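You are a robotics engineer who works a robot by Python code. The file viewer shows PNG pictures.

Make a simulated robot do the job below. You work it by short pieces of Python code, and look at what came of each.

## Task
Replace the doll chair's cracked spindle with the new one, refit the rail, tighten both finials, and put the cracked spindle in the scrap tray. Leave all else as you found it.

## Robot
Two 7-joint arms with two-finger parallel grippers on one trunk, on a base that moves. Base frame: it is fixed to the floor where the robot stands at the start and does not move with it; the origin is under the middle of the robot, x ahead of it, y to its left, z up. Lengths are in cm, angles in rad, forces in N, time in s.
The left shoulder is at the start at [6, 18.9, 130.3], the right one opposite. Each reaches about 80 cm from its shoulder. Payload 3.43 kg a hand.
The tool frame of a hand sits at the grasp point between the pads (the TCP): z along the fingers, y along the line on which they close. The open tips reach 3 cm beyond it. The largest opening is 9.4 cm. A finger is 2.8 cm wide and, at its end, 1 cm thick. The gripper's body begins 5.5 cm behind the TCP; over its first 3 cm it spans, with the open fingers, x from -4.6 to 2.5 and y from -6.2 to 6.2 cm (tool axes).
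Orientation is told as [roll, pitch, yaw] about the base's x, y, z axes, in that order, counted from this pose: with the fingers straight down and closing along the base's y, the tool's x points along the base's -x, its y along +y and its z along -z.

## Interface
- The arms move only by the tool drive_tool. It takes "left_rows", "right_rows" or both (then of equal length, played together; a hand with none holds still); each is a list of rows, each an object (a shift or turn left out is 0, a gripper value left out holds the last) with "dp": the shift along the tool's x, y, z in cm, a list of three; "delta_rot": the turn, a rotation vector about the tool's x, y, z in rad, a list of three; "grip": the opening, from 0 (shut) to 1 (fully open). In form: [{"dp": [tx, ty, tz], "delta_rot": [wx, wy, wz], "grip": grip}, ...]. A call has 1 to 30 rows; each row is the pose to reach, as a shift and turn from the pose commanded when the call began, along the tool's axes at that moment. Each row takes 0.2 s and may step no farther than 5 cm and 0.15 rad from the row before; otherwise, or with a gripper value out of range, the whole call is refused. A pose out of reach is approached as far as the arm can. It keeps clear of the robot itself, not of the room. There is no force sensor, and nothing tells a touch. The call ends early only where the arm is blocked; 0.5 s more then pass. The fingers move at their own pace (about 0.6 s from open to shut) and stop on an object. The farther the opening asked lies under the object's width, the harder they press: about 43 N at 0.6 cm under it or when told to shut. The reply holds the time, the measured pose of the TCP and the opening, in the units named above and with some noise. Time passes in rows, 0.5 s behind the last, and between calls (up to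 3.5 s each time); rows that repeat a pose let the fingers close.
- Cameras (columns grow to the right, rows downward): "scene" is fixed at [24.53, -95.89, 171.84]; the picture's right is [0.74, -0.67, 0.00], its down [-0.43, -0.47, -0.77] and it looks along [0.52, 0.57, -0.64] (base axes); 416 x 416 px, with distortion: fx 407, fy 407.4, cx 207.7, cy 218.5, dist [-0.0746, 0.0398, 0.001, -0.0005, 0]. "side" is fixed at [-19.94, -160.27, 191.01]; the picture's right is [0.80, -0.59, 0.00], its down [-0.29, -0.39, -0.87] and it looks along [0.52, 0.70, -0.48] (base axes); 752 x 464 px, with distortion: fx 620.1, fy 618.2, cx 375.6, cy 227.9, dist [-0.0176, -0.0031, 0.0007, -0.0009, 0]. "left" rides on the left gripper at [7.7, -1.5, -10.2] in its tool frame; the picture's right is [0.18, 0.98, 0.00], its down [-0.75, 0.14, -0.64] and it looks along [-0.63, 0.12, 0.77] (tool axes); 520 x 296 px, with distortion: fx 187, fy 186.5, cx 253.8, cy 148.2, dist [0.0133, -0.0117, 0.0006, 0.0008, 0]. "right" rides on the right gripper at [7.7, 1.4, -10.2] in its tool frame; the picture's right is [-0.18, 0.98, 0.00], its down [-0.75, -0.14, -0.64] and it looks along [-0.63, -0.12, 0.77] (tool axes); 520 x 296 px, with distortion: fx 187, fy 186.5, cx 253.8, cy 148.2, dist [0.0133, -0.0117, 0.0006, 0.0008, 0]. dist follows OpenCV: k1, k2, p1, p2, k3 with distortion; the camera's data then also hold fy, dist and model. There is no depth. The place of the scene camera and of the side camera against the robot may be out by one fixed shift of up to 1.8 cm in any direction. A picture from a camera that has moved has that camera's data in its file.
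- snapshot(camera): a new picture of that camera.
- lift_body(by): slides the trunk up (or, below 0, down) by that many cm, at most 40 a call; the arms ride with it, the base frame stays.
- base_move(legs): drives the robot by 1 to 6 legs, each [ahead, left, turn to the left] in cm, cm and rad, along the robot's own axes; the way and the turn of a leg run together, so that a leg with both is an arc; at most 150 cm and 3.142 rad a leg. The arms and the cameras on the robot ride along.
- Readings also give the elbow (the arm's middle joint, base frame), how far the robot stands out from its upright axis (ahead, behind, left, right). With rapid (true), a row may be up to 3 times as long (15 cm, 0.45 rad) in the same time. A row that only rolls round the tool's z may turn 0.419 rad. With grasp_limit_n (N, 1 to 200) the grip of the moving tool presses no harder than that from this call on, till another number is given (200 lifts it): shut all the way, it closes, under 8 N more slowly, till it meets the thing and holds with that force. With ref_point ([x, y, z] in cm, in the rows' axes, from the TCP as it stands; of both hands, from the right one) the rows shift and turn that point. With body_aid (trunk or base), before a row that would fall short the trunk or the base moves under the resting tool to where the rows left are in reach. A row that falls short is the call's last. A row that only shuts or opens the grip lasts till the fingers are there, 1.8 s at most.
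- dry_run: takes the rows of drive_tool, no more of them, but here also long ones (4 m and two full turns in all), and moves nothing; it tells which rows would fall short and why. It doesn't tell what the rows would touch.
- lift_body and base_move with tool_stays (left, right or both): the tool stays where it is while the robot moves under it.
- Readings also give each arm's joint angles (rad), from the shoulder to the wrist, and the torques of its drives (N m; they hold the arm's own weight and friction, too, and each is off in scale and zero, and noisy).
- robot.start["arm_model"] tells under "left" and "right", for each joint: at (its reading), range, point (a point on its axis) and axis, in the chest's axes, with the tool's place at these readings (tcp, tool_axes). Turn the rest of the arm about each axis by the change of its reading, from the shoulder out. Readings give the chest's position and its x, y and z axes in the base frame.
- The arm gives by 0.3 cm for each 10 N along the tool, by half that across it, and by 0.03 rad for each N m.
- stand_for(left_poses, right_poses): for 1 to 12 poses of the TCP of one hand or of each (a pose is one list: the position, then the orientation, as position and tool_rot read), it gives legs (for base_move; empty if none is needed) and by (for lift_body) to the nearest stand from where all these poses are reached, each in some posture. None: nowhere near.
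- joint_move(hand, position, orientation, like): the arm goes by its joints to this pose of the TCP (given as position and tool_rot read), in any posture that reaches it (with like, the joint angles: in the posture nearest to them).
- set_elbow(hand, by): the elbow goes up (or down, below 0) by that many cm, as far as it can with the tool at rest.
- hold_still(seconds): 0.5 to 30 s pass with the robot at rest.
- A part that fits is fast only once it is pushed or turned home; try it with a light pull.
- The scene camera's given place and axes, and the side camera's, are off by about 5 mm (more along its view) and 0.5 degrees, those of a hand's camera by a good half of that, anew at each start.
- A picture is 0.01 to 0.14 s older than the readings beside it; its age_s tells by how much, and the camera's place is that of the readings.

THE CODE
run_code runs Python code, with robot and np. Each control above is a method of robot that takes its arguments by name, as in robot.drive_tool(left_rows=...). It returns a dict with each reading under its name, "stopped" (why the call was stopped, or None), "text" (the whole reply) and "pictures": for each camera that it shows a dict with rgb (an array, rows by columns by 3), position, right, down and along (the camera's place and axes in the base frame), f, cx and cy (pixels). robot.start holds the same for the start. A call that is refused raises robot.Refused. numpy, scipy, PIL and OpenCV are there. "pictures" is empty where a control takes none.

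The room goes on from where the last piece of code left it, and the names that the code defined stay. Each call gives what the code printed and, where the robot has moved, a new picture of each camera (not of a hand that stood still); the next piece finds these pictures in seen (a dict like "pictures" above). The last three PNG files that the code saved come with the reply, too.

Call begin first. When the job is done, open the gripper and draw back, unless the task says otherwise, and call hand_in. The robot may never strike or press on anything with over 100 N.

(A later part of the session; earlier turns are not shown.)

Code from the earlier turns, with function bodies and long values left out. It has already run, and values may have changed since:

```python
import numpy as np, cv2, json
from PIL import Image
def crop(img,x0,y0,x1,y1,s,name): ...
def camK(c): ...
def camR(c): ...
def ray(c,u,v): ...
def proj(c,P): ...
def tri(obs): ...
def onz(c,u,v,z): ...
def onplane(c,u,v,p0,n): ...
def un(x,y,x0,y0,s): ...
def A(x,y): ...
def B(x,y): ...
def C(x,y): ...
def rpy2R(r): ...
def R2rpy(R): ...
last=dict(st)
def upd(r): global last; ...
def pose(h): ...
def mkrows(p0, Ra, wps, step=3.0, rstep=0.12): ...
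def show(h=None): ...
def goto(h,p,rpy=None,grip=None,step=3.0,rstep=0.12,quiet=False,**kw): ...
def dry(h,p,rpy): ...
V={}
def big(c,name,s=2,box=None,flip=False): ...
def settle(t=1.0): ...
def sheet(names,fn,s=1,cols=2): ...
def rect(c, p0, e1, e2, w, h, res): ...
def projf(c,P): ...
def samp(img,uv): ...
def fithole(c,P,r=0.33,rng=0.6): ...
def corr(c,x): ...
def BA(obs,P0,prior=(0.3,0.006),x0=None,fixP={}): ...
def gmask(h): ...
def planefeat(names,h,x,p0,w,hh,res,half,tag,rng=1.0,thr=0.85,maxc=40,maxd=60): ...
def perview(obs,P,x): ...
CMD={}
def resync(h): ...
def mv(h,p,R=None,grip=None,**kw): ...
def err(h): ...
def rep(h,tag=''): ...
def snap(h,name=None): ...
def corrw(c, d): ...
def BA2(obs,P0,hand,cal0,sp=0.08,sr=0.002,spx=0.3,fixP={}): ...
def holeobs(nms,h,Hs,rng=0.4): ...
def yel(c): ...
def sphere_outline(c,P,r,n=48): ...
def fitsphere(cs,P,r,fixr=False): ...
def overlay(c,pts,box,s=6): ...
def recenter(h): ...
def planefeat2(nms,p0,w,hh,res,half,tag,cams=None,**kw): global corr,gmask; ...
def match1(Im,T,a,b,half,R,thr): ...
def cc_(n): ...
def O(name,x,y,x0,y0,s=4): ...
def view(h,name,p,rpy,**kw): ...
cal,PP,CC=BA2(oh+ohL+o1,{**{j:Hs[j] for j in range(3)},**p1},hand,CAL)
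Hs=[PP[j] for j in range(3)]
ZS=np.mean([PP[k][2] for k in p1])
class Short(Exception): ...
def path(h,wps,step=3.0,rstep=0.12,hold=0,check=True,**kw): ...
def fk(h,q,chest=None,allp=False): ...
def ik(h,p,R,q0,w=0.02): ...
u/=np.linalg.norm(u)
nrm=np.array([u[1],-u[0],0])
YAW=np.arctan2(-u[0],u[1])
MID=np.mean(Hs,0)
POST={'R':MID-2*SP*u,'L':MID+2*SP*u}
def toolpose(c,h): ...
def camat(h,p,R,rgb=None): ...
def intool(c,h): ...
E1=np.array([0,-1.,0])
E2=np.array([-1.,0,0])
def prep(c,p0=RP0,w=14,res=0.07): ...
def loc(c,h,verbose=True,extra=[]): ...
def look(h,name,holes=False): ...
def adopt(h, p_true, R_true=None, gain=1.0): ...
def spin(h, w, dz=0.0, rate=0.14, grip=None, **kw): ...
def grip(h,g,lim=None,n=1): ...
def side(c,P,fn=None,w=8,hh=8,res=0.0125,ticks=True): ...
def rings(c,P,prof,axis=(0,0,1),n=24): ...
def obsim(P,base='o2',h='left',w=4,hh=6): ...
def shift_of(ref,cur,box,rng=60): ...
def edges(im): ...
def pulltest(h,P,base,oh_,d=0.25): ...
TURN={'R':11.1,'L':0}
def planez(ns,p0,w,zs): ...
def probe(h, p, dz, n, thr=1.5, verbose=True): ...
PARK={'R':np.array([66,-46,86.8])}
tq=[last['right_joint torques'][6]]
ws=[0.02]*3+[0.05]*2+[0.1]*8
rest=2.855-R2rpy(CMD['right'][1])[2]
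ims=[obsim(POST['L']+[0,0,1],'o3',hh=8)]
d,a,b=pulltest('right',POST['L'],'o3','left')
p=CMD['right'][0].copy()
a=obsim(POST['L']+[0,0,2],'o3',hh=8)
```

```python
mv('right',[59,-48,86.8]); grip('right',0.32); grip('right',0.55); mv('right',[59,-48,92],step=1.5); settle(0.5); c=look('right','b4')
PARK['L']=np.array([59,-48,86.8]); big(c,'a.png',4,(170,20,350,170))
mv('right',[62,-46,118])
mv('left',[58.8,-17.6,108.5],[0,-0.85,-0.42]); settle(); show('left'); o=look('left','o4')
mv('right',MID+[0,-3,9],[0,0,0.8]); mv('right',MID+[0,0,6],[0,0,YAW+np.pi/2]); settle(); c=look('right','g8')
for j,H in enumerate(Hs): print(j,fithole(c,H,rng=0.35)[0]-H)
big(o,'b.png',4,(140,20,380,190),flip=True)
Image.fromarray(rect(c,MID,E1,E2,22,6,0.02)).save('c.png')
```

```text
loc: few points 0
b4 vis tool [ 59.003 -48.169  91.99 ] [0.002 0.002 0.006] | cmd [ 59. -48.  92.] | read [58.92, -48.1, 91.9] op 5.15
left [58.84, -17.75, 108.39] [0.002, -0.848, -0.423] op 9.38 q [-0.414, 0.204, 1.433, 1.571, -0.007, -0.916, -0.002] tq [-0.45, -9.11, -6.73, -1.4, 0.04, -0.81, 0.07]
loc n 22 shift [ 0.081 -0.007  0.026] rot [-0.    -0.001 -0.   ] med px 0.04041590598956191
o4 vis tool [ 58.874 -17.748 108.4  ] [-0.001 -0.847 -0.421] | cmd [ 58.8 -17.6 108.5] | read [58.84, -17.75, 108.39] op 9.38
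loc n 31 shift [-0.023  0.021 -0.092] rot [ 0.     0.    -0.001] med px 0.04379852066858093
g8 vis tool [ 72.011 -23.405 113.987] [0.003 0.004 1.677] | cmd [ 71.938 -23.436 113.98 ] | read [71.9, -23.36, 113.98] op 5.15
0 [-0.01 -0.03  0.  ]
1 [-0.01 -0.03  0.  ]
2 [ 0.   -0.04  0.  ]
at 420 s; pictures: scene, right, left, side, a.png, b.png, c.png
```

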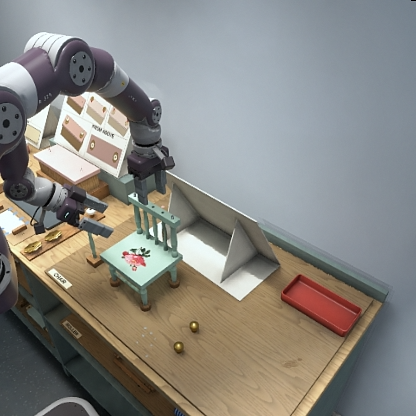

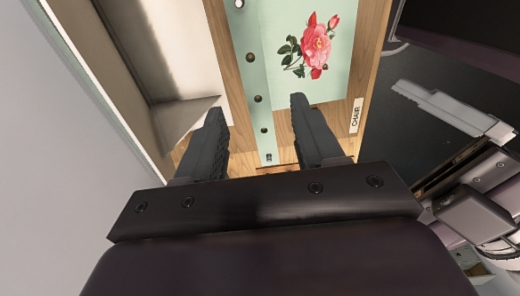

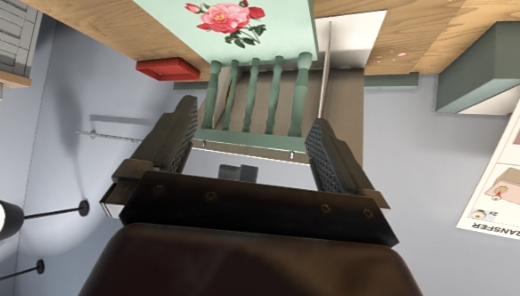

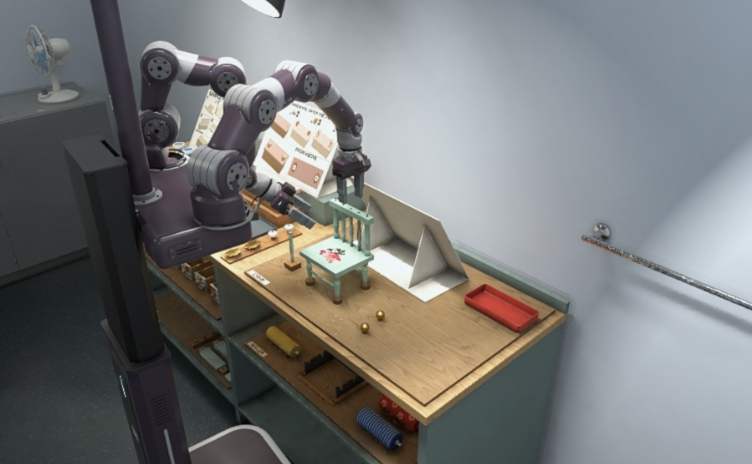

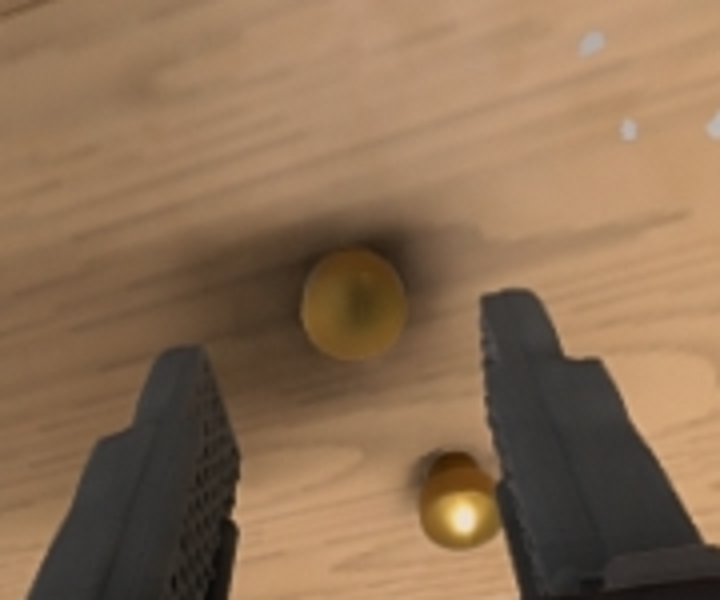

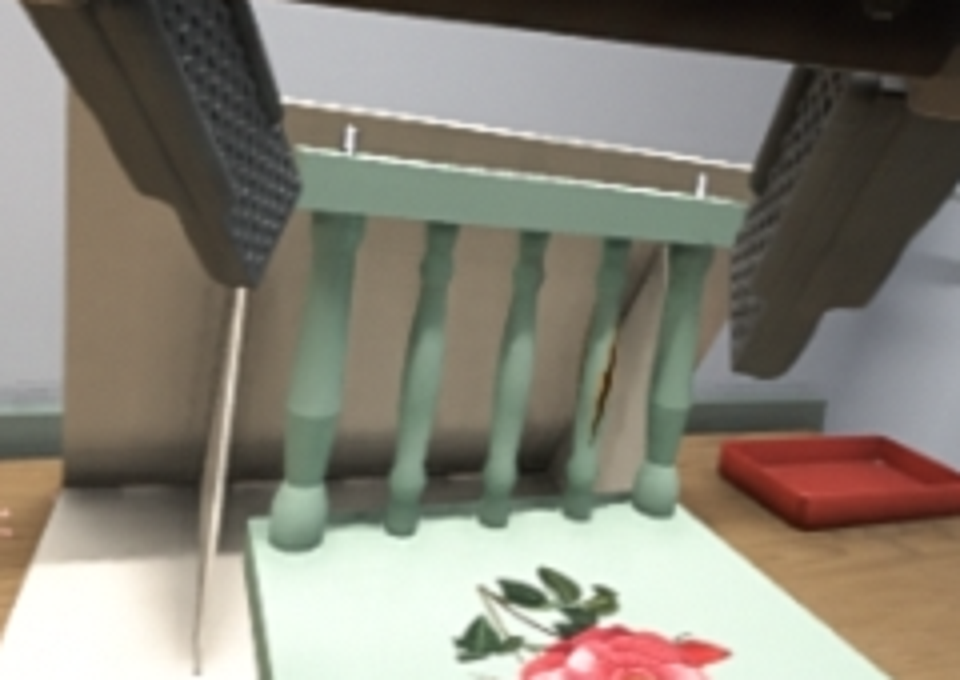

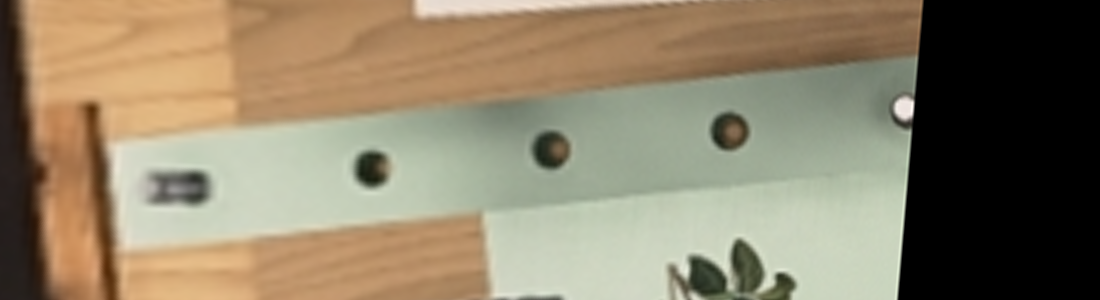

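```python
adopt('right',*toolpose(CC['g8'],'right'),gain=0.5)
RR=[0,0,YAW+np.pi/2]
mv('right',MID+[0,0,3.5],RR,step=1.5); mv('right',MID+[0,0,1.4],RR,step=1.0); settle(); c=look('right','g9')
print(grip('right',0.3),grip('right',0.0,lim=25)); settle(0.5); c=look('right','g10'); show('right')
def front(base,h='left',P=None,w=20,hh=20,res=0.03):
    o=snap(h); o=dict(CC[base],rgb=o['rgb']); return rect(o,MID+[0,0,-5] if P is None else P,-u,[0,0,-1],w,hh,res)
ims=[front('o4')]
PR=CMD['right'][0].copy()
for dz in (0.2,0.4,0.7):
    mv('right',PR+[0,0,dz]); settle(0.5); print(dz,last['right_position'],last['right_joint torques'])
ims.append(front('o4'))
Image.fromarray(np.hstack(ims)).save('b.png')
```

```text
loc n 31 shift [-0.039  0.016 -0.143] rot [-0.     0.    -0.002] med px 0.04876715772049067
g9 vis tool [ 71.848 -23.541 109.373] [-0.003 -0.002  1.678] | cmd [ 71.938 -23.436 109.38 ] | read [71.8, -23.5, 109.39] op 5.15
2.85 2.13
loc n 31 shift [ 0.028 -0.006 -0.069] rot [-0. -0. -0.] med px 0.03937549896060944
g10 vis tool [ 71.887 -23.468 109.342] [0.002 0.003 1.678] | cmd [ 71.938 -23.436 109.38 ] | read [71.92, -23.52, 109.46] op 2.13
right [71.92, -23.52, 109.46] [0.001, 0.003, 1.678] op 2.13 q [-0.365, 0.906, 0.431, 1.096, -0.003, 0.707, -1.312] tq [-0.39, -14.43, -10.31, -4.06, 0.01, 0.03, -0.04]
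0.2 [71.92, -23.44, 109.62] [-0.39, -13.91, -9.42, -3.13, 0.0, 0.34, -0.02]
0.4 [71.82, -23.54, 109.91] [-0.53, -14.54, -10.12, -3.7, 0.04, 0.18, 0.0]
0.7 [71.83, -23.42, 110.08] [-0.53, -14.61, -10.09, -3.68, 0.04, 0.18, -0.02]
at 428 s; pictures: scene, right, side, b.png
```

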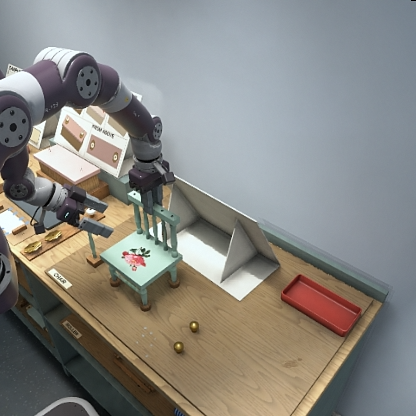

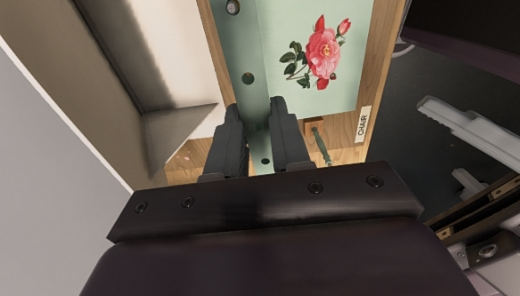

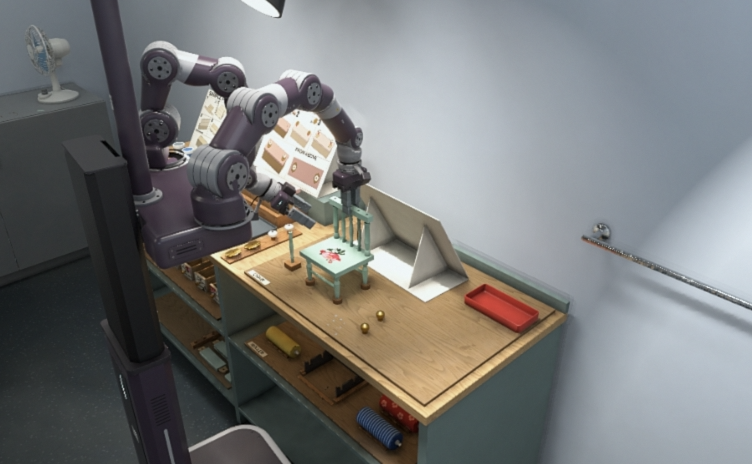

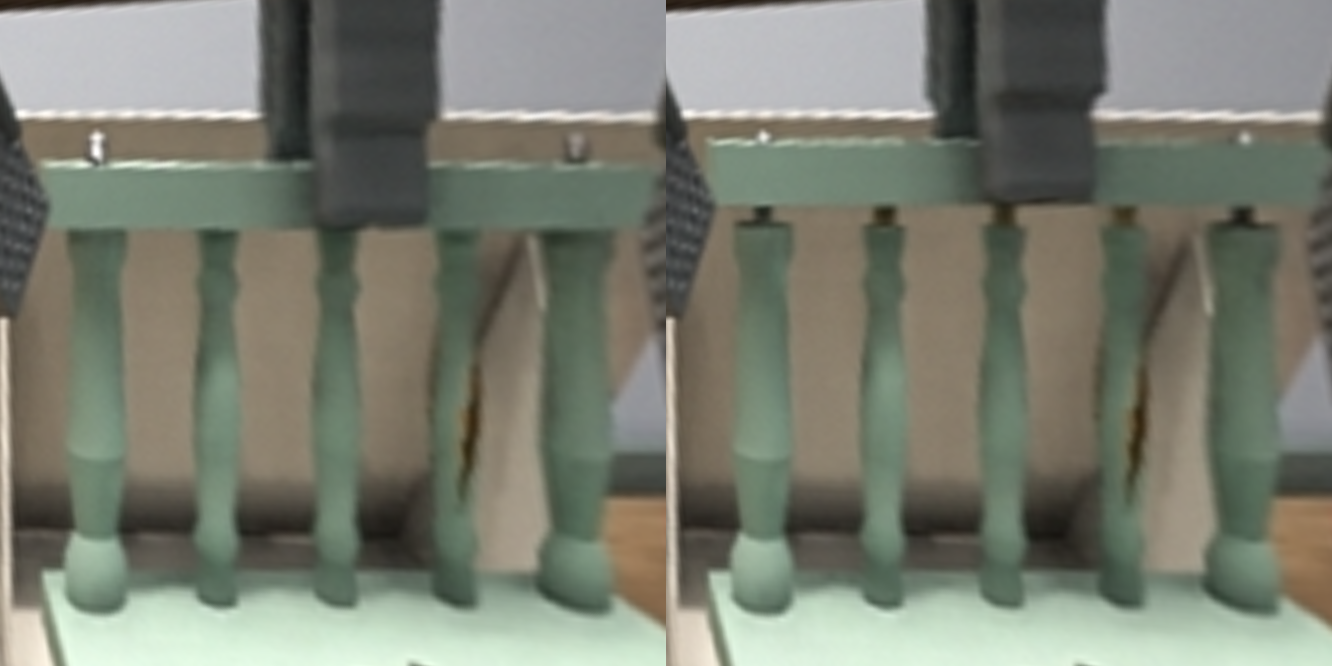

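```python
ims=[]
for dz in (1.2,1.8,2.5,3.3,4.5):
    mv('right',PR+[0,0,dz],step=0.3); settle(0.5); print(dz,last['right_position'],last['right_joint torques'])
    if dz in(1.8,4.5): ims.append(front('o4'))
c=look('right','g11')
Image.fromarray(np.hstack(ims)).save('b.png')
```

```text
1.2 [71.86, -23.35, 110.6] [-0.46, -14.8, -10.22, -3.95, -0.02, -0.02, 0.0]
1.8 [71.72, -23.4, 111.16] [-0.32, -14.4, -10.38, -4.08, 0.01, 0.01, -0.02]
2.5 [71.88, -23.41, 111.92] [-0.38, -14.54, -10.4, -4.05, 0.02, 0.01, -0.02]
3.3 [71.87, -23.34, 112.61] [-0.34, -14.33, -10.45, -4.21, 0.0, 0.01, -0.03]
4.5 [71.88, -23.57, 113.89] [-0.37, -14.19, -10.56, -4.27, 0.0, 0.01, -0.02]
loc n 30 shift [ 0.085  0.097 -0.033] rot [ 0.001 -0.001 -0.001] med px 0.041139466125237334
g11 vis tool [ 71.917 -23.479 113.861] [0.001 0.001 1.678] | cmd [ 71.938 -23.436 113.88 ] | read [71.88, -23.57, 113.89] op 2.13
at 435 s; pictures: scene, right, side, b.png
```

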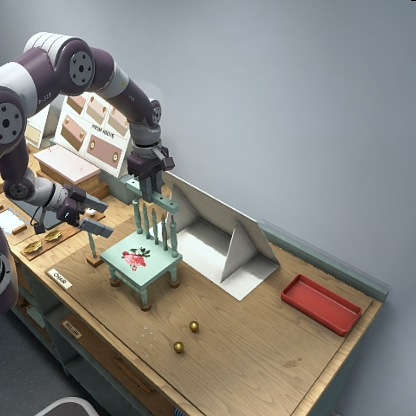

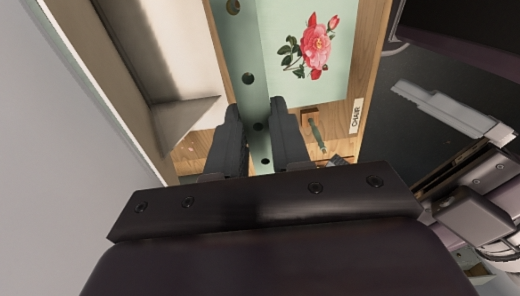

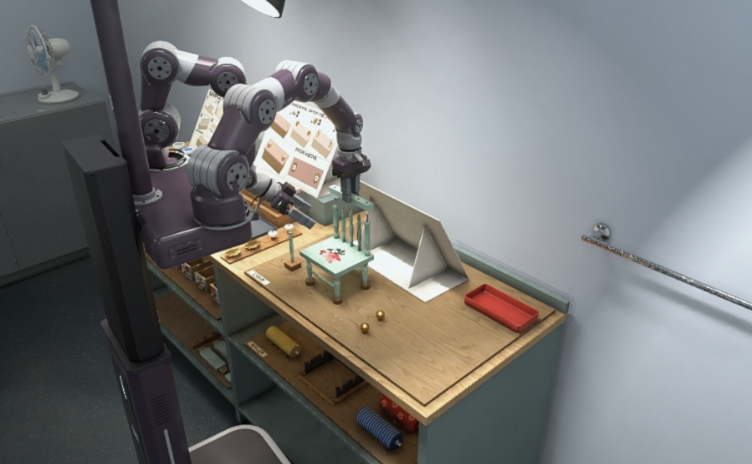

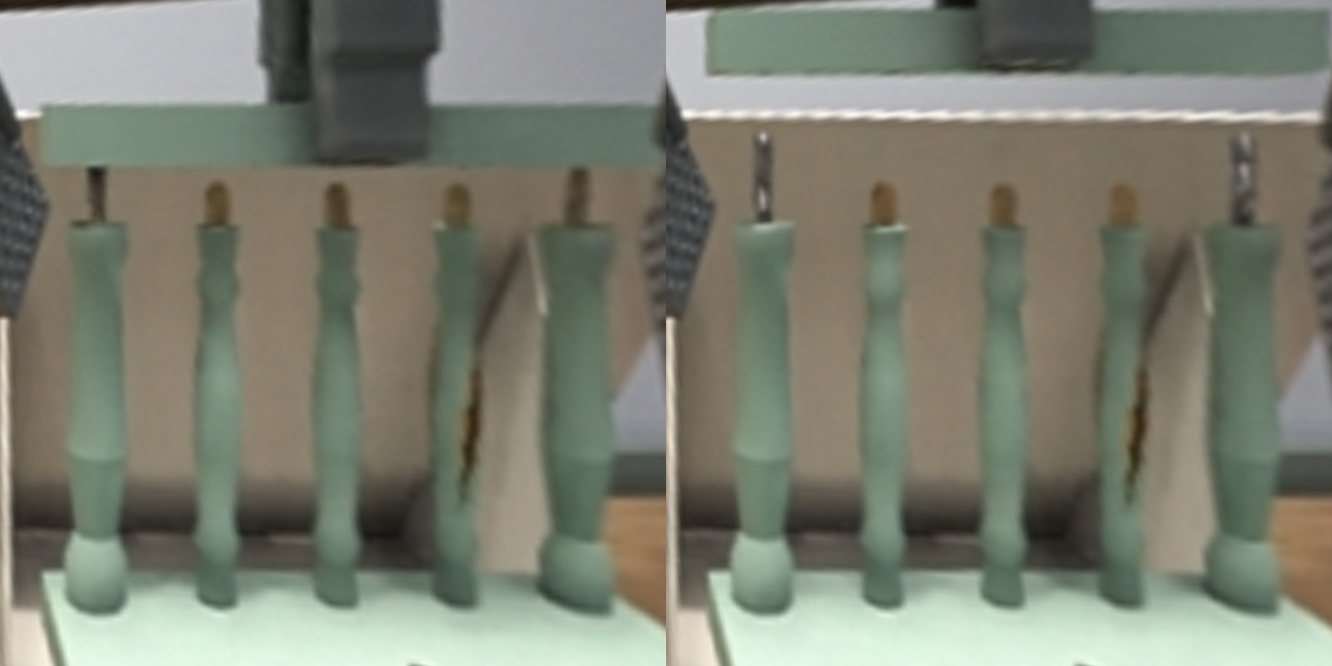

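```python
mv('right',PR+[0,0,8]); mv('right',[68,-44,117],[0,0,0.9]); mv('right',[63,-59,110],[0,0,0]); mv('right',[63,-59,95]); mv('right',[63,-59,88],step=2)
settle(0.5); c=look('right','b5')
print(probe('right',[63,-59,86.85],-0.15,7,thr=1.8))
```

```text
loc: few points 0
b5 vis tool [ 63.155 -58.901  87.98 ] [ 0.003 -0.001  0.002] | cmd [ 63. -59.  88.] | read [63.13, -58.84, 87.95] op 2.13
z 86.85 read 86.71 [-14.04  -7.66  -2.21] sum -23.91 2.13
z 86.70 read 86.56 [-13.74  -7.74  -2.35] sum -23.83 2.13
z 86.55 read 86.59 [-13.66  -7.8   -2.42] sum -23.88 2.13
z 86.40 read 86.35 [-13.24  -7.46  -1.97] sum -22.67 2.13
z 86.25 read 86.35 [-12.28  -6.76  -2.  ] sum -21.04 2.13
True
at 449 s; pictures: scene, right, side
```

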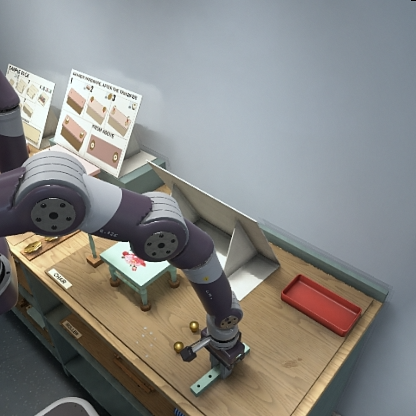

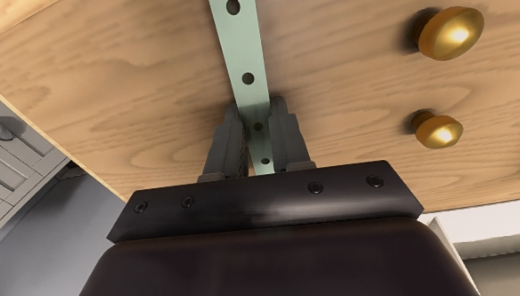

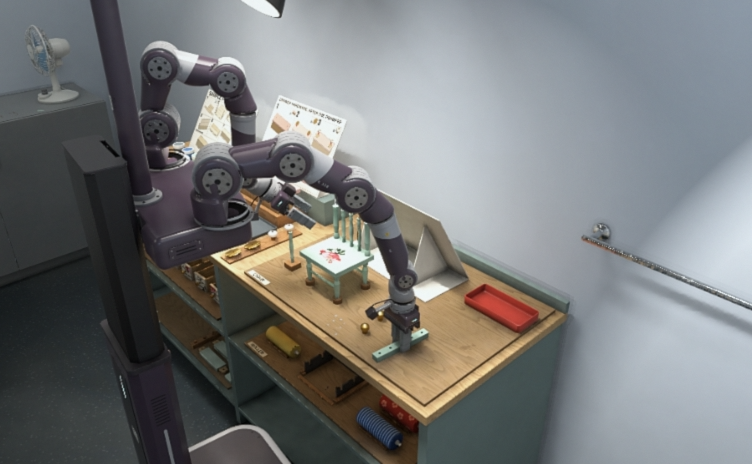

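```python
mv('right',[63,-59,86.35]); c=look('right','b6'); grip('right',0.3); grip('right',0.5); mv('right',[63,-59,93],step=1.5); settle(0.5); c=look('right','b7')
PARK['rail']=np.array([63,-59,86.35])
mv('right',[64,-50,116]); mv('right',[72,-27,116],[0,0,YAW],1.0); mv('right',[72.3,-26,113.5]); settle(); c=look('right','s0')
mv('right',[72.3,-25,113.5],[0,0,YAW+1.4]); settle(); c=look('right','s1')
o=look('left','o5')
big(V['s0'],'a.png',5,(170,30,380,170)); big(V['s1'],'b.png',5,(160,0,370,180))
Image.fromarray(rect(o,MID+[0,0,-5],-u,[0,0,-1],20,20,0.02)).save('c.png')
```

```text
loc: few points 0
b6 vis tool [ 63.157 -59.007  86.392] [ 0.002 -0.002  0.001] | cmd [ 63.   -59.    86.35] | read [63.14, -59.07, 86.35] op 2.13
loc: few points 0
b7 vis tool [ 63.054 -58.928  92.963] [ 0.005 -0.     0.   ] | cmd [ 63. -59.  93.] | read [62.99, -58.99, 92.89] op 4.76
loc n 6 shift [ 0.036 -0.041 -0.012] rot [-0. -0. -0.] med px 0.06703199381327352
s0 vis tool [ 72.215 -26.109 113.418] [ 0.    -0.006  0.109] | cmd [ 72.3 -26.  113.5] | read [72.21, -26.15, 113.44] op 9.37
loc n 30 shift [ 0.093 -0.013 -0.051] rot [-0.    -0.001 -0.001] med px 0.03137165859701696
s1 vis tool [ 72.296 -24.984 113.528] [-0.    -0.003  1.505] | cmd [ 72.3 -25.  113.5] | read [72.38, -24.98, 113.61] op 9.37
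loc n 22 shift [ 0.028 -0.063  0.041] rot [-0.001 -0.    -0.   ] med px 0.02752313521089889
o5 vis tool [ 58.893 -17.695 108.36 ] [ 0.    -0.849 -0.422] | cmd [ 58.8 -17.6 108.5] | read [58.85, -17.67, 108.33] op 9.38
at 464 s; pictures: scene, right, side, a.png, b.png, c.png
```

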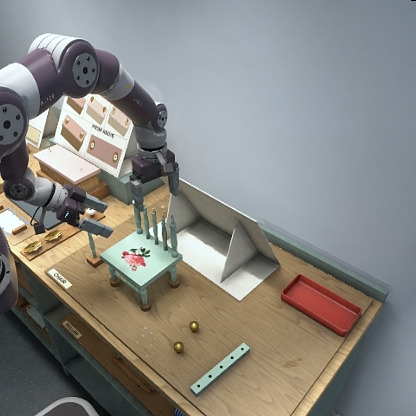

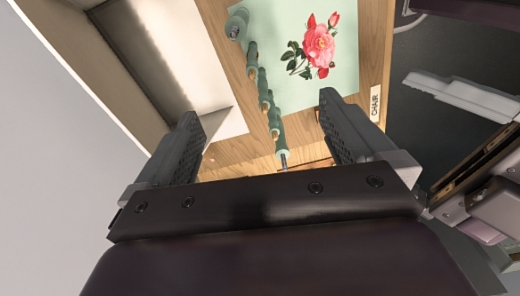

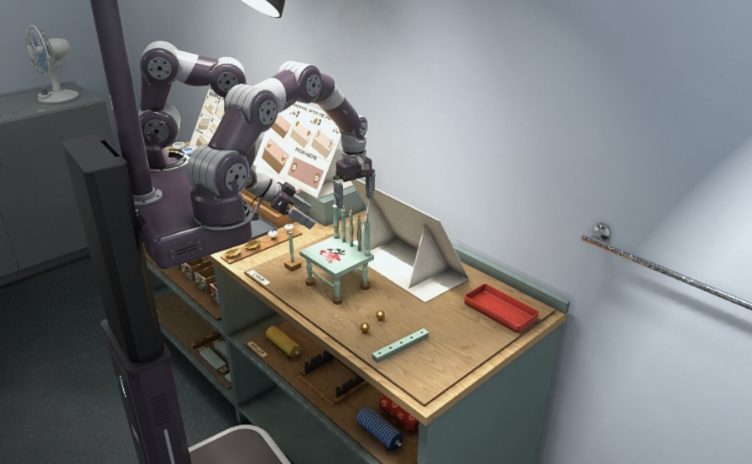

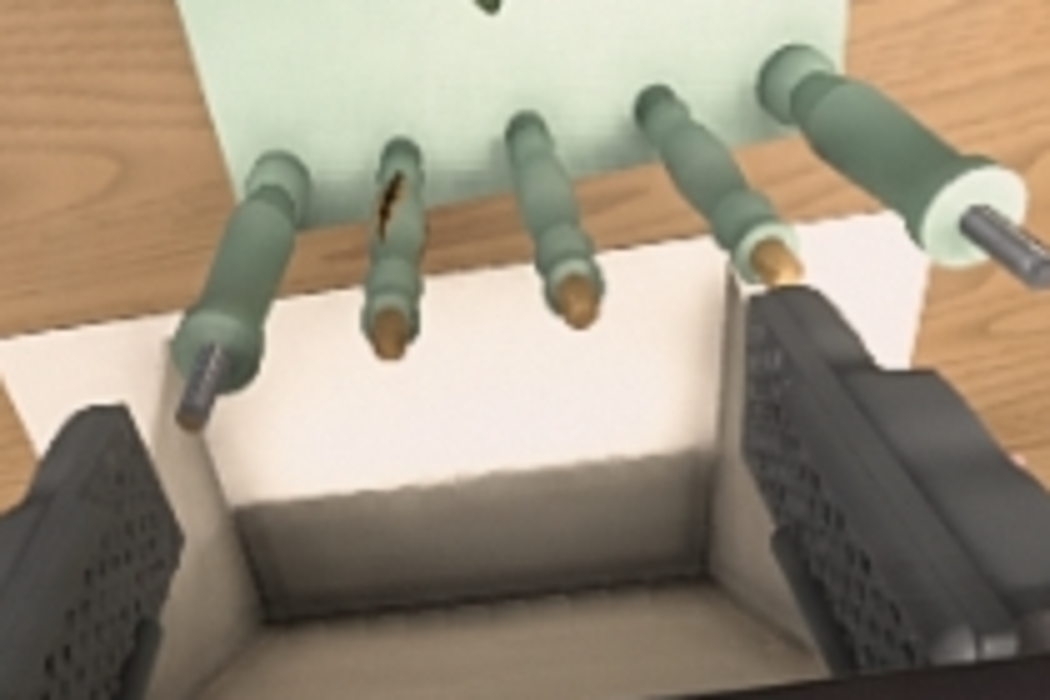

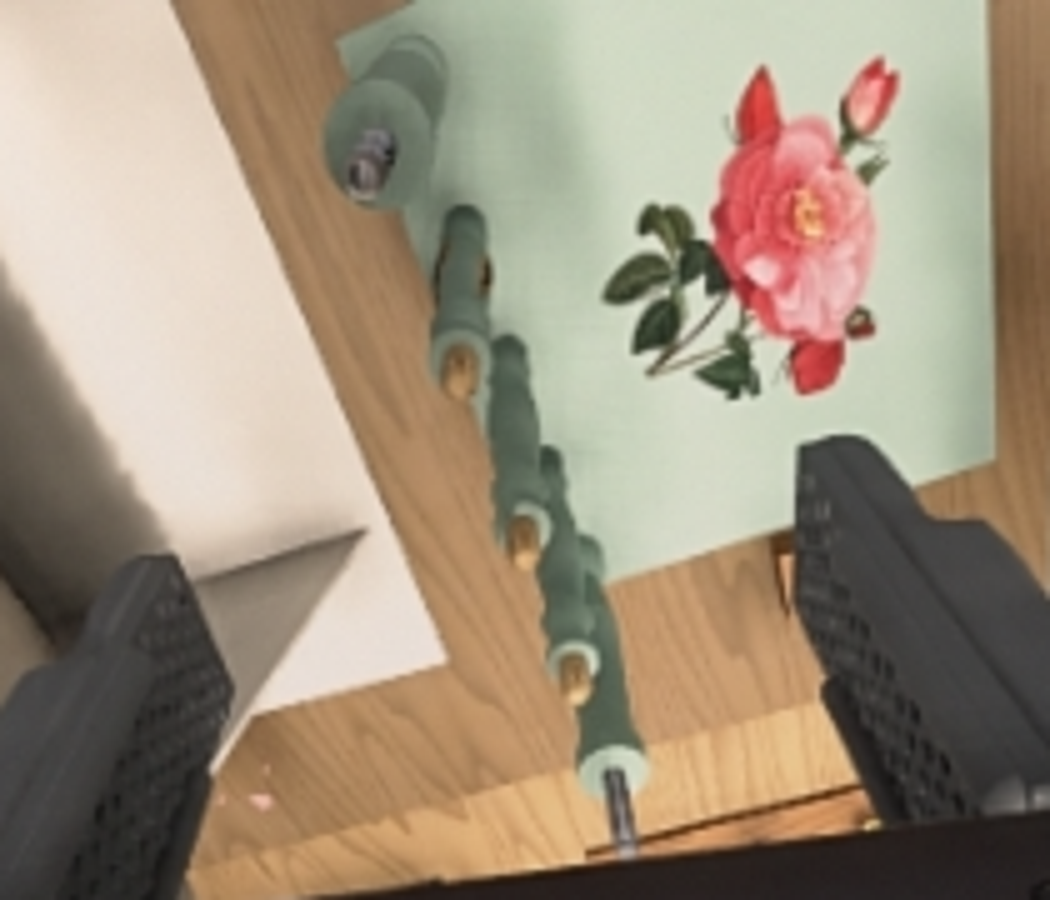

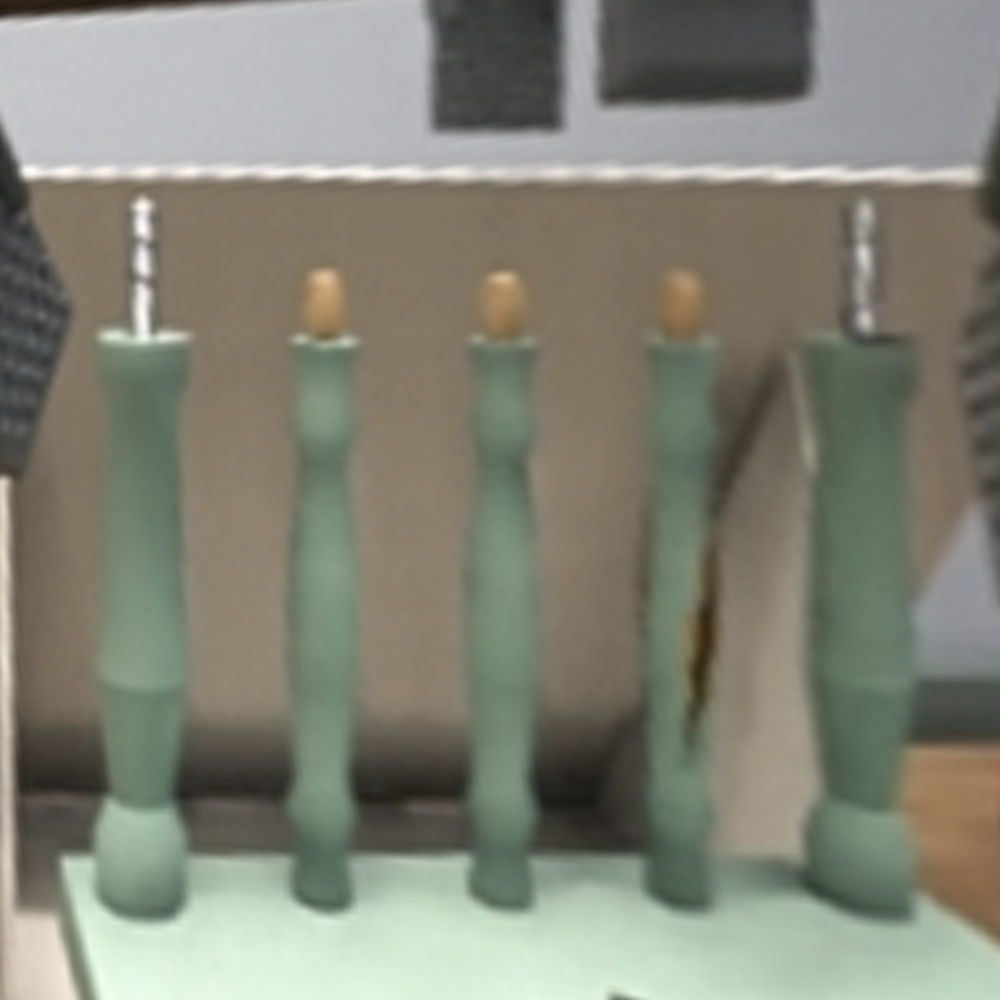

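```python
mv('right',[70,-30,118],[0,0,0.3],0.235)
mv('left',[56,-16.4,118],[0,0,-0.42]); mv('left',[55,4,120],[0,0,0]); show('left')
TH=1.0; SOCK=Hs[0].copy(); SOCK[2]=ZS
G=np.array([*(SOCK[:2]-2.28*nrm[:2]),102.3]); RG=[0,-TH,YAW]
for p_,r_ in ((G,RG),(G+[0,0,3],RG),([63,-53.3,85.6],[0,1.571-TH,0]),([63,-53.3,100],[0,1.571-TH,0]),([63,-53.3,85.6],[0,1.571-TH,-0.3])):
    print(p_,ik('right',np.array(p_),r_,np.array([-0.3,0.5,1.2,1.4,0,-0.3 if r_[1]<0 else 0.7,0.2])))
mv('right',[60,-33,118],[0,0,0.225])
mv('right',[62,-32.5,108],[0,-TH,0.225]); show('right')
mv('right',G-5*nrm+[0,0,1.5],RG,step=1.5); settle(); show('right'); c=look('right','s2')
```

```text
left [55.07, 3.91, 119.76] [-0.001, 0.001, 0.001] op 9.38 q [0.239, 0.035, 0.812, 1.843, 0.007, 0.452, -0.241] tq [0.19, -9.07, -8.13, -3.16, 0.11, 0.13, 0.07]
[ 70.045 -27.256 102.3  ] (array([-0.419,  0.822,  1.199,  1.063,  0.325, -0.946, -0.021]), np.float64(2.335762073561739e-05))
[ 70.045 -27.256 105.3  ] (array([-0.419,  0.687,  1.227,  1.149,  0.33 , -0.926, -0.029]), np.float64(2.1151882971398242e-05))
[63, -53.3, 85.6] (array([ 0.252,  1.97 , -0.215,  0.89 , -0.16 ,  0.96 , -0.136]), np.float64(3.9021126320065394))
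[63, -53.3, 100] (array([ 0.251,  1.536, -0.215,  1.361, -0.162,  0.96 , -0.129]), np.float64(2.2861294222459034))
[63, -53.3, 85.6] (array([ 0.315,  1.964, -0.215,  0.896, -0.01 ,  0.96 , -0.01 ]), np.float64(4.257910545832169))
right [62.08, -32.51, 108.15] [0.009, -1.002, 0.221] op 2.16 q [-0.225, 0.449, 1.358, 1.529, -0.005, -1.197, 0.003] tq [-0.43, -8.05, -6.1, -0.57, 0.01, -1.0, -0.03]
right [65.17, -27.7, 103.89] [-0.005, -1.007, 0.109] op 2.16 q [-0.476, 0.698, 1.258, 1.271, 0.353, -1.087, 0.033] tq [-0.34, -9.82, -6.45, -1.02, 0.04, -0.93, -0.03]
loc: few points 3
s2 vis tool [ 65.394 -27.63  103.76 ] [-0.005 -1.005  0.11 ] | cmd [ 65.072 -27.775 103.8  ] | read [65.17, -27.7, 103.89] op 2.16
at 476 s; pictures: scene, right, left, side
```

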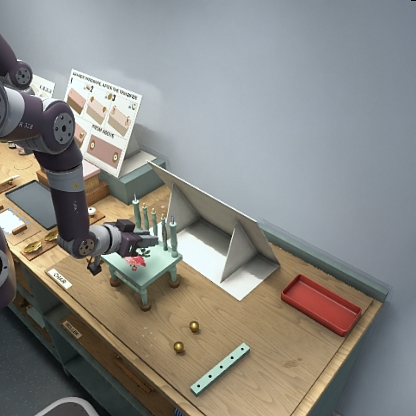

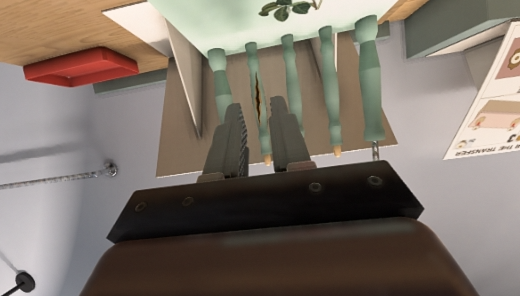

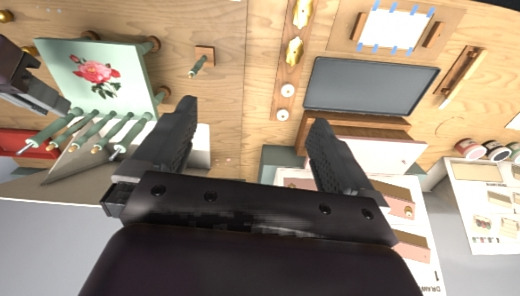

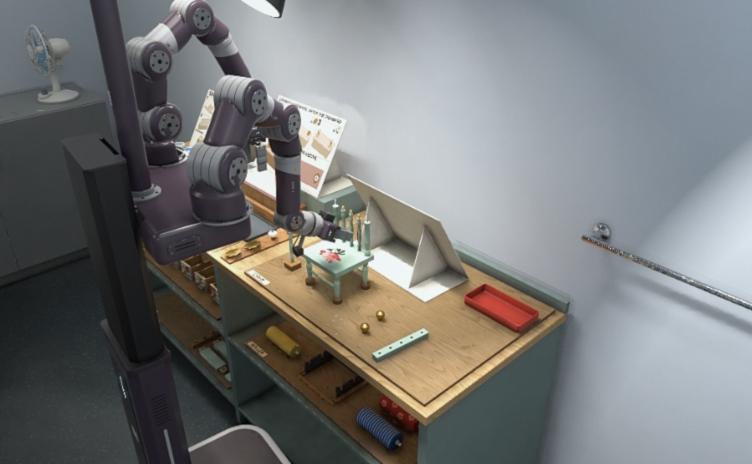

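```python
for p_ in ([54,-53.3,85.6],[57,-53.3,85.6],[63,-53.3,85.6],[66,-53.3,85.6],[62,-66,85.6]):
    for yw in (0,-0.3,1.57,-1.57,2.4,2.8,-2.9):
        q,e=ik('right',np.array(p_),[0,1.571-TH,yw],np.array([0.3,1.5,0.4,1.0,0,0.5,-0.3-yw]))
        print(p_,yw,q,round(e,2))
big(V['s2'],'a.png',5,(170,0,380,180),flip=True)
```

```text
[54, -53.3, 85.6] 0 [ 0.309  1.727  0.258  0.814 -0.211  0.902 -0.132] 0.0
[54, -53.3, 85.6] -0.3 [ 0.387  1.755  0.225  0.792 -0.058  0.941 -0.041] 0.0
[54, -53.3, 85.6] 1.57 [ 0.051  1.264  1.526  0.07  -1.205  0.615 -0.5  ] 0.0
[54, -53.3, 85.6] -1.57 [0.697 1.533 0.593 0.799 0.671 0.729 0.25 ] 0.0
[54, -53.3, 85.6] 2.4 [ 0.248  1.38   0.864  1.22   0.341 -0.866 -2.943] 0.0
[54, -53.3, 85.6] 2.8 [ 0.521  1.153  1.658  0.294 -0.304 -0.525 -3.002] 2.06
[54, -53.3, 85.6] -2.9 [ 0.718  1.445  0.689  1.291 -0.696 -0.765  2.805] 0.0
[57, -53.3, 85.6] 0 [ 0.288  1.978 -0.215  0.967 -0.188  0.96  -0.14 ] 0.49
[57, -53.3, 85.6] -0.3 [ 0.362  1.97  -0.215  0.973 -0.04   0.96  -0.032] 0.94
[57, -53.3, 85.6] 1.57 [ 0.046  1.315  1.356  0.155 -1.156  0.63  -0.554] 0.0
[57, -53.3, 85.6] -1.57 [0.648 1.608 0.485 0.754 0.658 0.783 0.334] 0.0
[57, -53.3, 85.6] 2.4 [ 0.216  1.399  0.785  1.201  0.389 -0.789 -2.97 ] 0.0
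[57, -53.3, 85.6] 2.8 [ 0.447  1.18   1.658  0.173 -0.235 -0.436 -3.002] 1.42
[57, -53.3, 85.6] -2.9 [ 0.641  1.46   0.635  1.261 -0.684 -0.725  2.892] 0.0
[63, -53.3, 85.6] 0 [ 0.256  1.963 -0.215  0.896 -0.163  0.96  -0.139] 3.93
[63, -53.3, 85.6] -0.3 [ 0.319  1.957 -0.215  0.903 -0.012  0.96  -0.012] 4.3
[63, -53.3, 85.6] 1.57 [ 0.038  1.472  0.966  0.304 -1.051  0.67  -0.677] 0.0
[63, -53.3, 85.6] -1.57 [0.565 1.829 0.213 0.596 0.605 0.933 0.531] 0.0
[63, -53.3, 85.6] 2.4 [ 0.172  1.725  0.053  1.532  0.456 -0.718 -3.002] 0.0
[63, -53.3, 85.6] 2.8 [ 0.351  1.269  1.541  0.035 -0.146 -0.271 -3.002] 1.04
[63, -53.3, 85.6] -2.9 [0.522 1.319 1.443 0.035 1.787 0.395 0.659] 0.0
[66, -53.3, 85.6] 0 [ 0.243  1.959 -0.215  0.857 -0.152  0.96  -0.138] 5.71
[66, -53.3, 85.6] -0.3 [ 0.301  1.953 -0.215  0.864 -0.001  0.96  -0.003] 6.04
[66, -53.3, 85.6] 1.57 [ 0.035  1.585  0.74   0.359 -0.989  0.701 -0.754] 0.0
[66, -53.3, 85.6] -1.57 [ 0.529  2.061 -0.215  0.726  0.602  0.96   0.594] 0.68
[66, -53.3, 85.6] 2.4 [ 0.156  1.363  1.355  0.035 -1.892  0.318 -0.726] 0.0
[66, -53.3, 85.6] 2.8 [ 0.32   1.33   1.417  0.035 -0.119 -0.207 -3.002] 1.09
[66, -53.3, 85.6] -2.9 [0.477 1.382 1.319 0.035 1.687 0.368 0.812] 0.0
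[62, -66, 85.6] 0 [ 0.498  1.976 -0.215  0.805 -0.305  0.96  -0.29 ] 5.96
[62, -66, 85.6] -0.3 [ 0.551  1.958 -0.215  0.828 -0.157  0.96  -0.147] 6.95
[62, -66, 85.6] 1.57 [ 0.373  1.555  0.97   0.091 -1.105  0.597 -0.981] 0.0
[62, -66, 85.6] -1.57 [ 0.778  2.013 -0.215  0.757  0.47   0.96   0.461] 4.09
[62, -66, 85.6] 2.4 [ 0.624  1.38   1.32   0.035 -0.033 -0.158 -3.002] 2.11
[62, -66, 85.6] 2.8 [ 0.697  1.411  0.846  0.723 -0.48  -0.423 -3.002] 0.0
[62, -66, 85.6] -2.9 [0.832 1.526 1.061 0.035 1.182 0.541 1.017] 0.0
at 476 s; pictures: a.png
```

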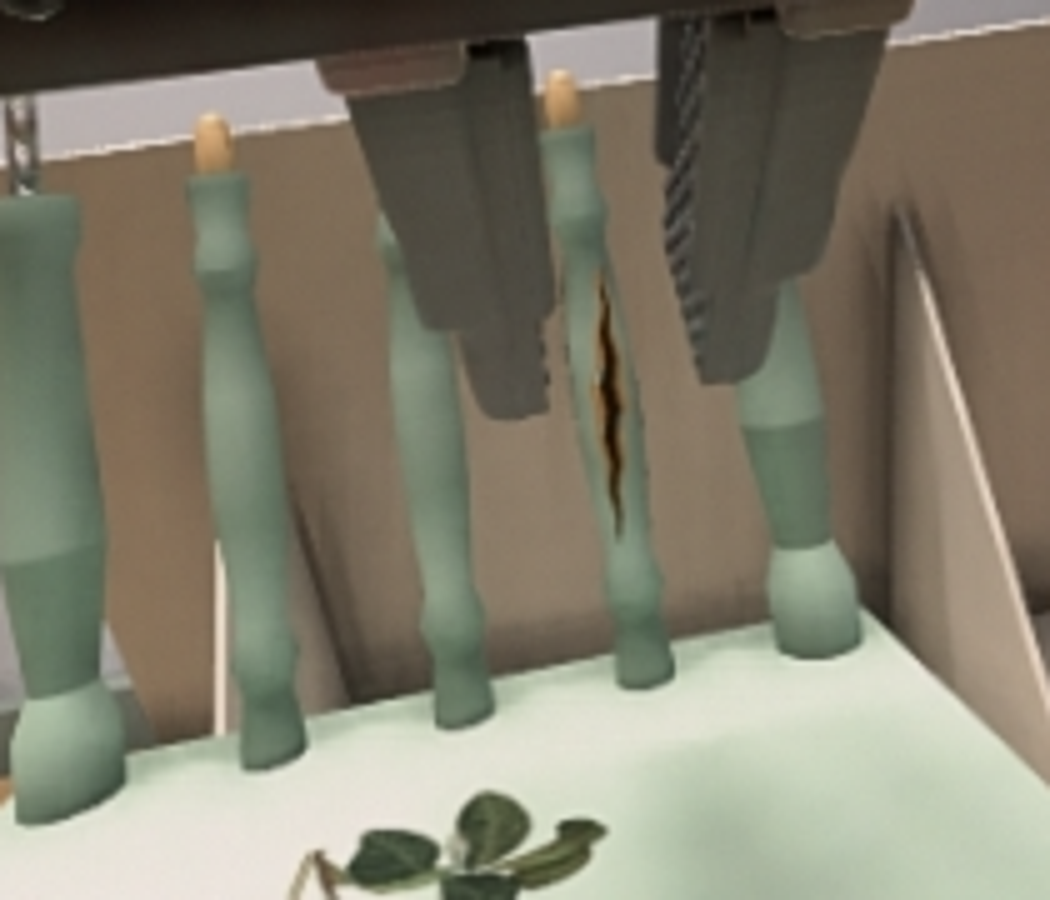

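```python
TH=1.1; G=np.array([*(SOCK[:2]-2.31*nrm[:2]),103.0]); RG=[0,-TH,YAW]
for x_ in (58,59,60,61): print(x_,ik('right',np.array([x_,-53.3,85.6]),[0,1.571-TH,0],np.array([0.3,1.7,0.2,0.9,0,0.8,-0.2])))
mv('right',G-5*nrm+[0,0,0.5],RG,step=1.0); mv('right',G-2.6*nrm,RG,step=1.0); settle(); c=look('right','s3'); show('right')
SPROF=np.array([(0.58,0),(0.63,1.8),(0.64,6.2),(0.6,9.4),(0.6,11.1),(0.33,11.1),(0.3,12.3)])
pts=np.vstack([rings(c,[*H[:2],ZS],SPROF,n=12) for H in Hs])
Image.fromarray(overlay(c,pts,(190,0,360,180),5)[::-1,::-1].copy()).save('a.png')
```

```text
58 (array([ 0.293,  1.775,  0.148,  0.806, -0.171,  0.874, -0.154]), np.float64(8.764136449749238e-06))
59 (array([ 0.286,  1.818,  0.109,  0.751, -0.161,  0.923, -0.161]), np.float64(1.5958527182294254e-05))
60 (array([ 0.28 ,  1.935, -0.093,  0.8  , -0.153,  0.96 , -0.164]), np.float64(0.00022009818642883985))
61 (array([ 0.275,  1.994, -0.215,  0.85 , -0.15 ,  0.96 , -0.163]), np.float64(0.5437441448616767))
loc: few points 0
s3 vis tool [ 67.482 -27.534 102.972] [ 0.003 -1.098  0.102] | cmd [ 67.429 -27.529 103.   ] | read [67.48, -27.63, 103.06] op 2.16
right [67.48, -27.63, 103.06] [0.004, -1.1, 0.102] op 2.16 q [-0.456, 0.819, 1.236, 1.147, 0.339, -1.157, 0.023] tq [-0.36, -10.42, -6.39, -1.29, 0.03, -0.99, -0.01]
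at 479 s; pictures: scene, right, side, a.png
```

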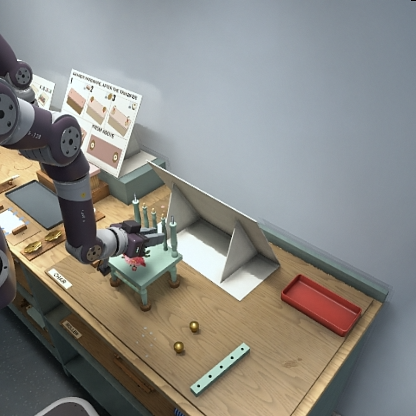

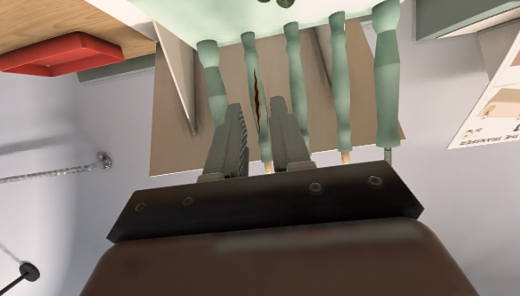

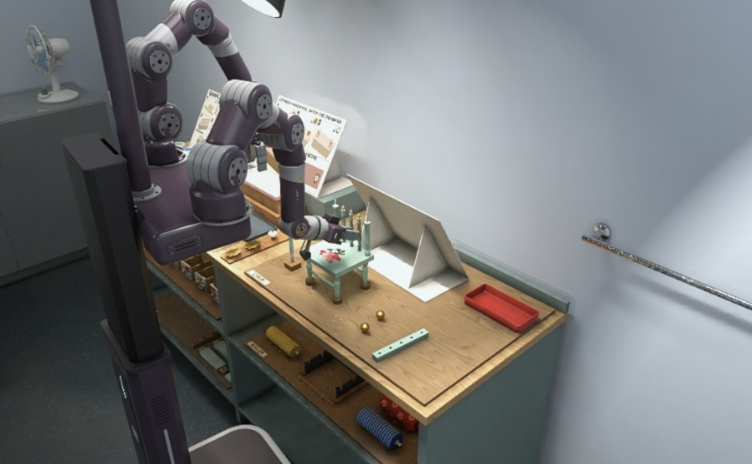

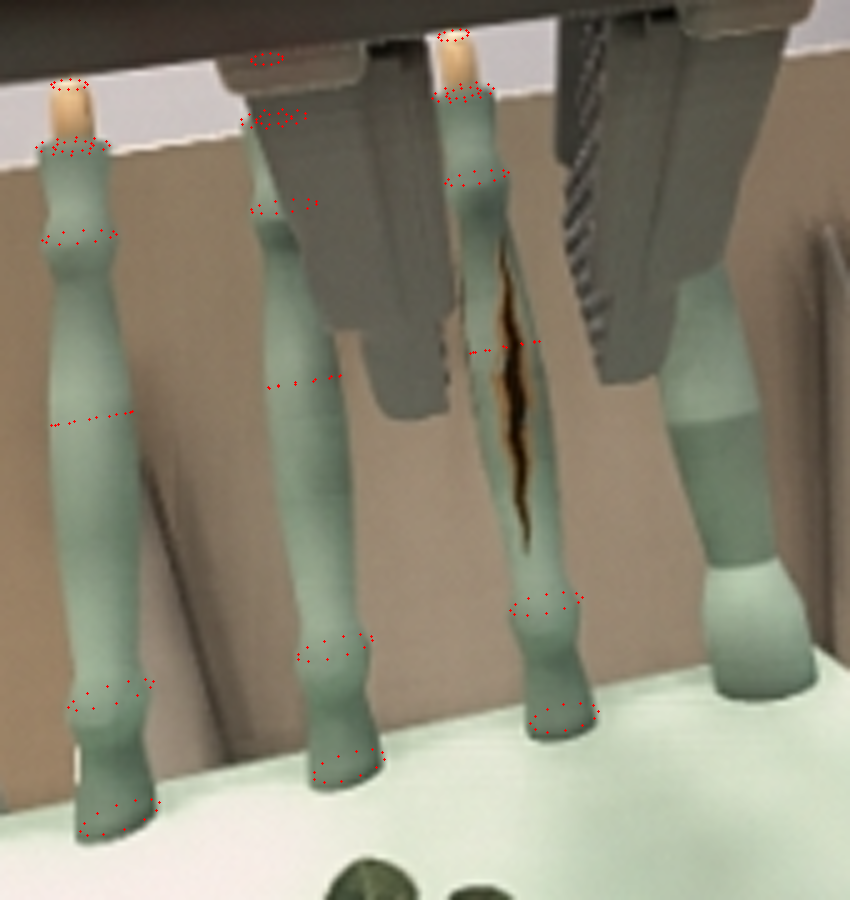

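```python
mv('right',G,RG,step=0.7); settle(); c0=look('right','s4'); show('right')
print(grip('right',0.0,lim=15)); settle(0.5); c1=look('right','s5'); show('right')
for dz in (0.25,0.5,0.9):
    mv('right',G+[0,0,dz]); settle(0.5); print(dz,last['right_position'],last['right_joint torques'],last['right_opening'])
c2=look('right','s6')
Image.fromarray(np.hstack([overlay(c,[],(200,0,300,180),4)[::-1,::-1] for c in (c0,c1,c2)])).save('a.png')
```

```text
loc: few points 0
s4 vis tool [ 69.96  -27.098 103.048] [ 0.001 -1.099  0.104] | cmd [ 70.015 -27.259 103.   ] | read [70.14, -27.15, 103.12] op 2.16
right [70.14, -27.15, 103.12] [0.004, -1.1, 0.102] op 2.16 q [-0.426, 0.853, 1.18, 1.098, 0.321, -1.093, -0.002] tq [-0.36, -11.02, -6.75, -1.66, 0.01, -0.99, -0.01]
1.07
loc: few points 0
s5 vis tool [ 69.918 -27.08  103.102] [ 0.004 -1.099  0.102] | cmd [ 70.015 -27.259 103.   ] | read [70.1, -27.13, 103.17] op 1.08
right [70.1, -27.13, 103.17] [0.005, -1.102, 0.102] op 1.08 q [-0.428, 0.852, 1.182, 1.1, 0.319, -1.093, 0.0] tq [-0.43, -10.76, -6.45, -1.55, -0.05, -0.92, 0.01]
0.25 [70.16, -27.22, 103.21] [-0.47, -11.02, -6.79, -1.66, 0.03, -1.02, -0.02] 1.08
0.5 [70.03, -27.16, 103.49] [-0.44, -11.0, -6.86, -1.69, 0.01, -1.02, -0.02] 1.11
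0.9 [70.14, -27.21, 103.97] [-0.38, -11.28, -7.14, -1.8, 0.0, -1.03, -0.01] 1.11
loc: few points 0
s6 vis tool [ 70.13  -27.275 103.889] [ 0.003 -1.098  0.104] | cmd [ 70.015 -27.259 103.9  ] | read [70.14, -27.21, 103.97] op 1.11
at 486 s; pictures: scene, right, side, a.png
```

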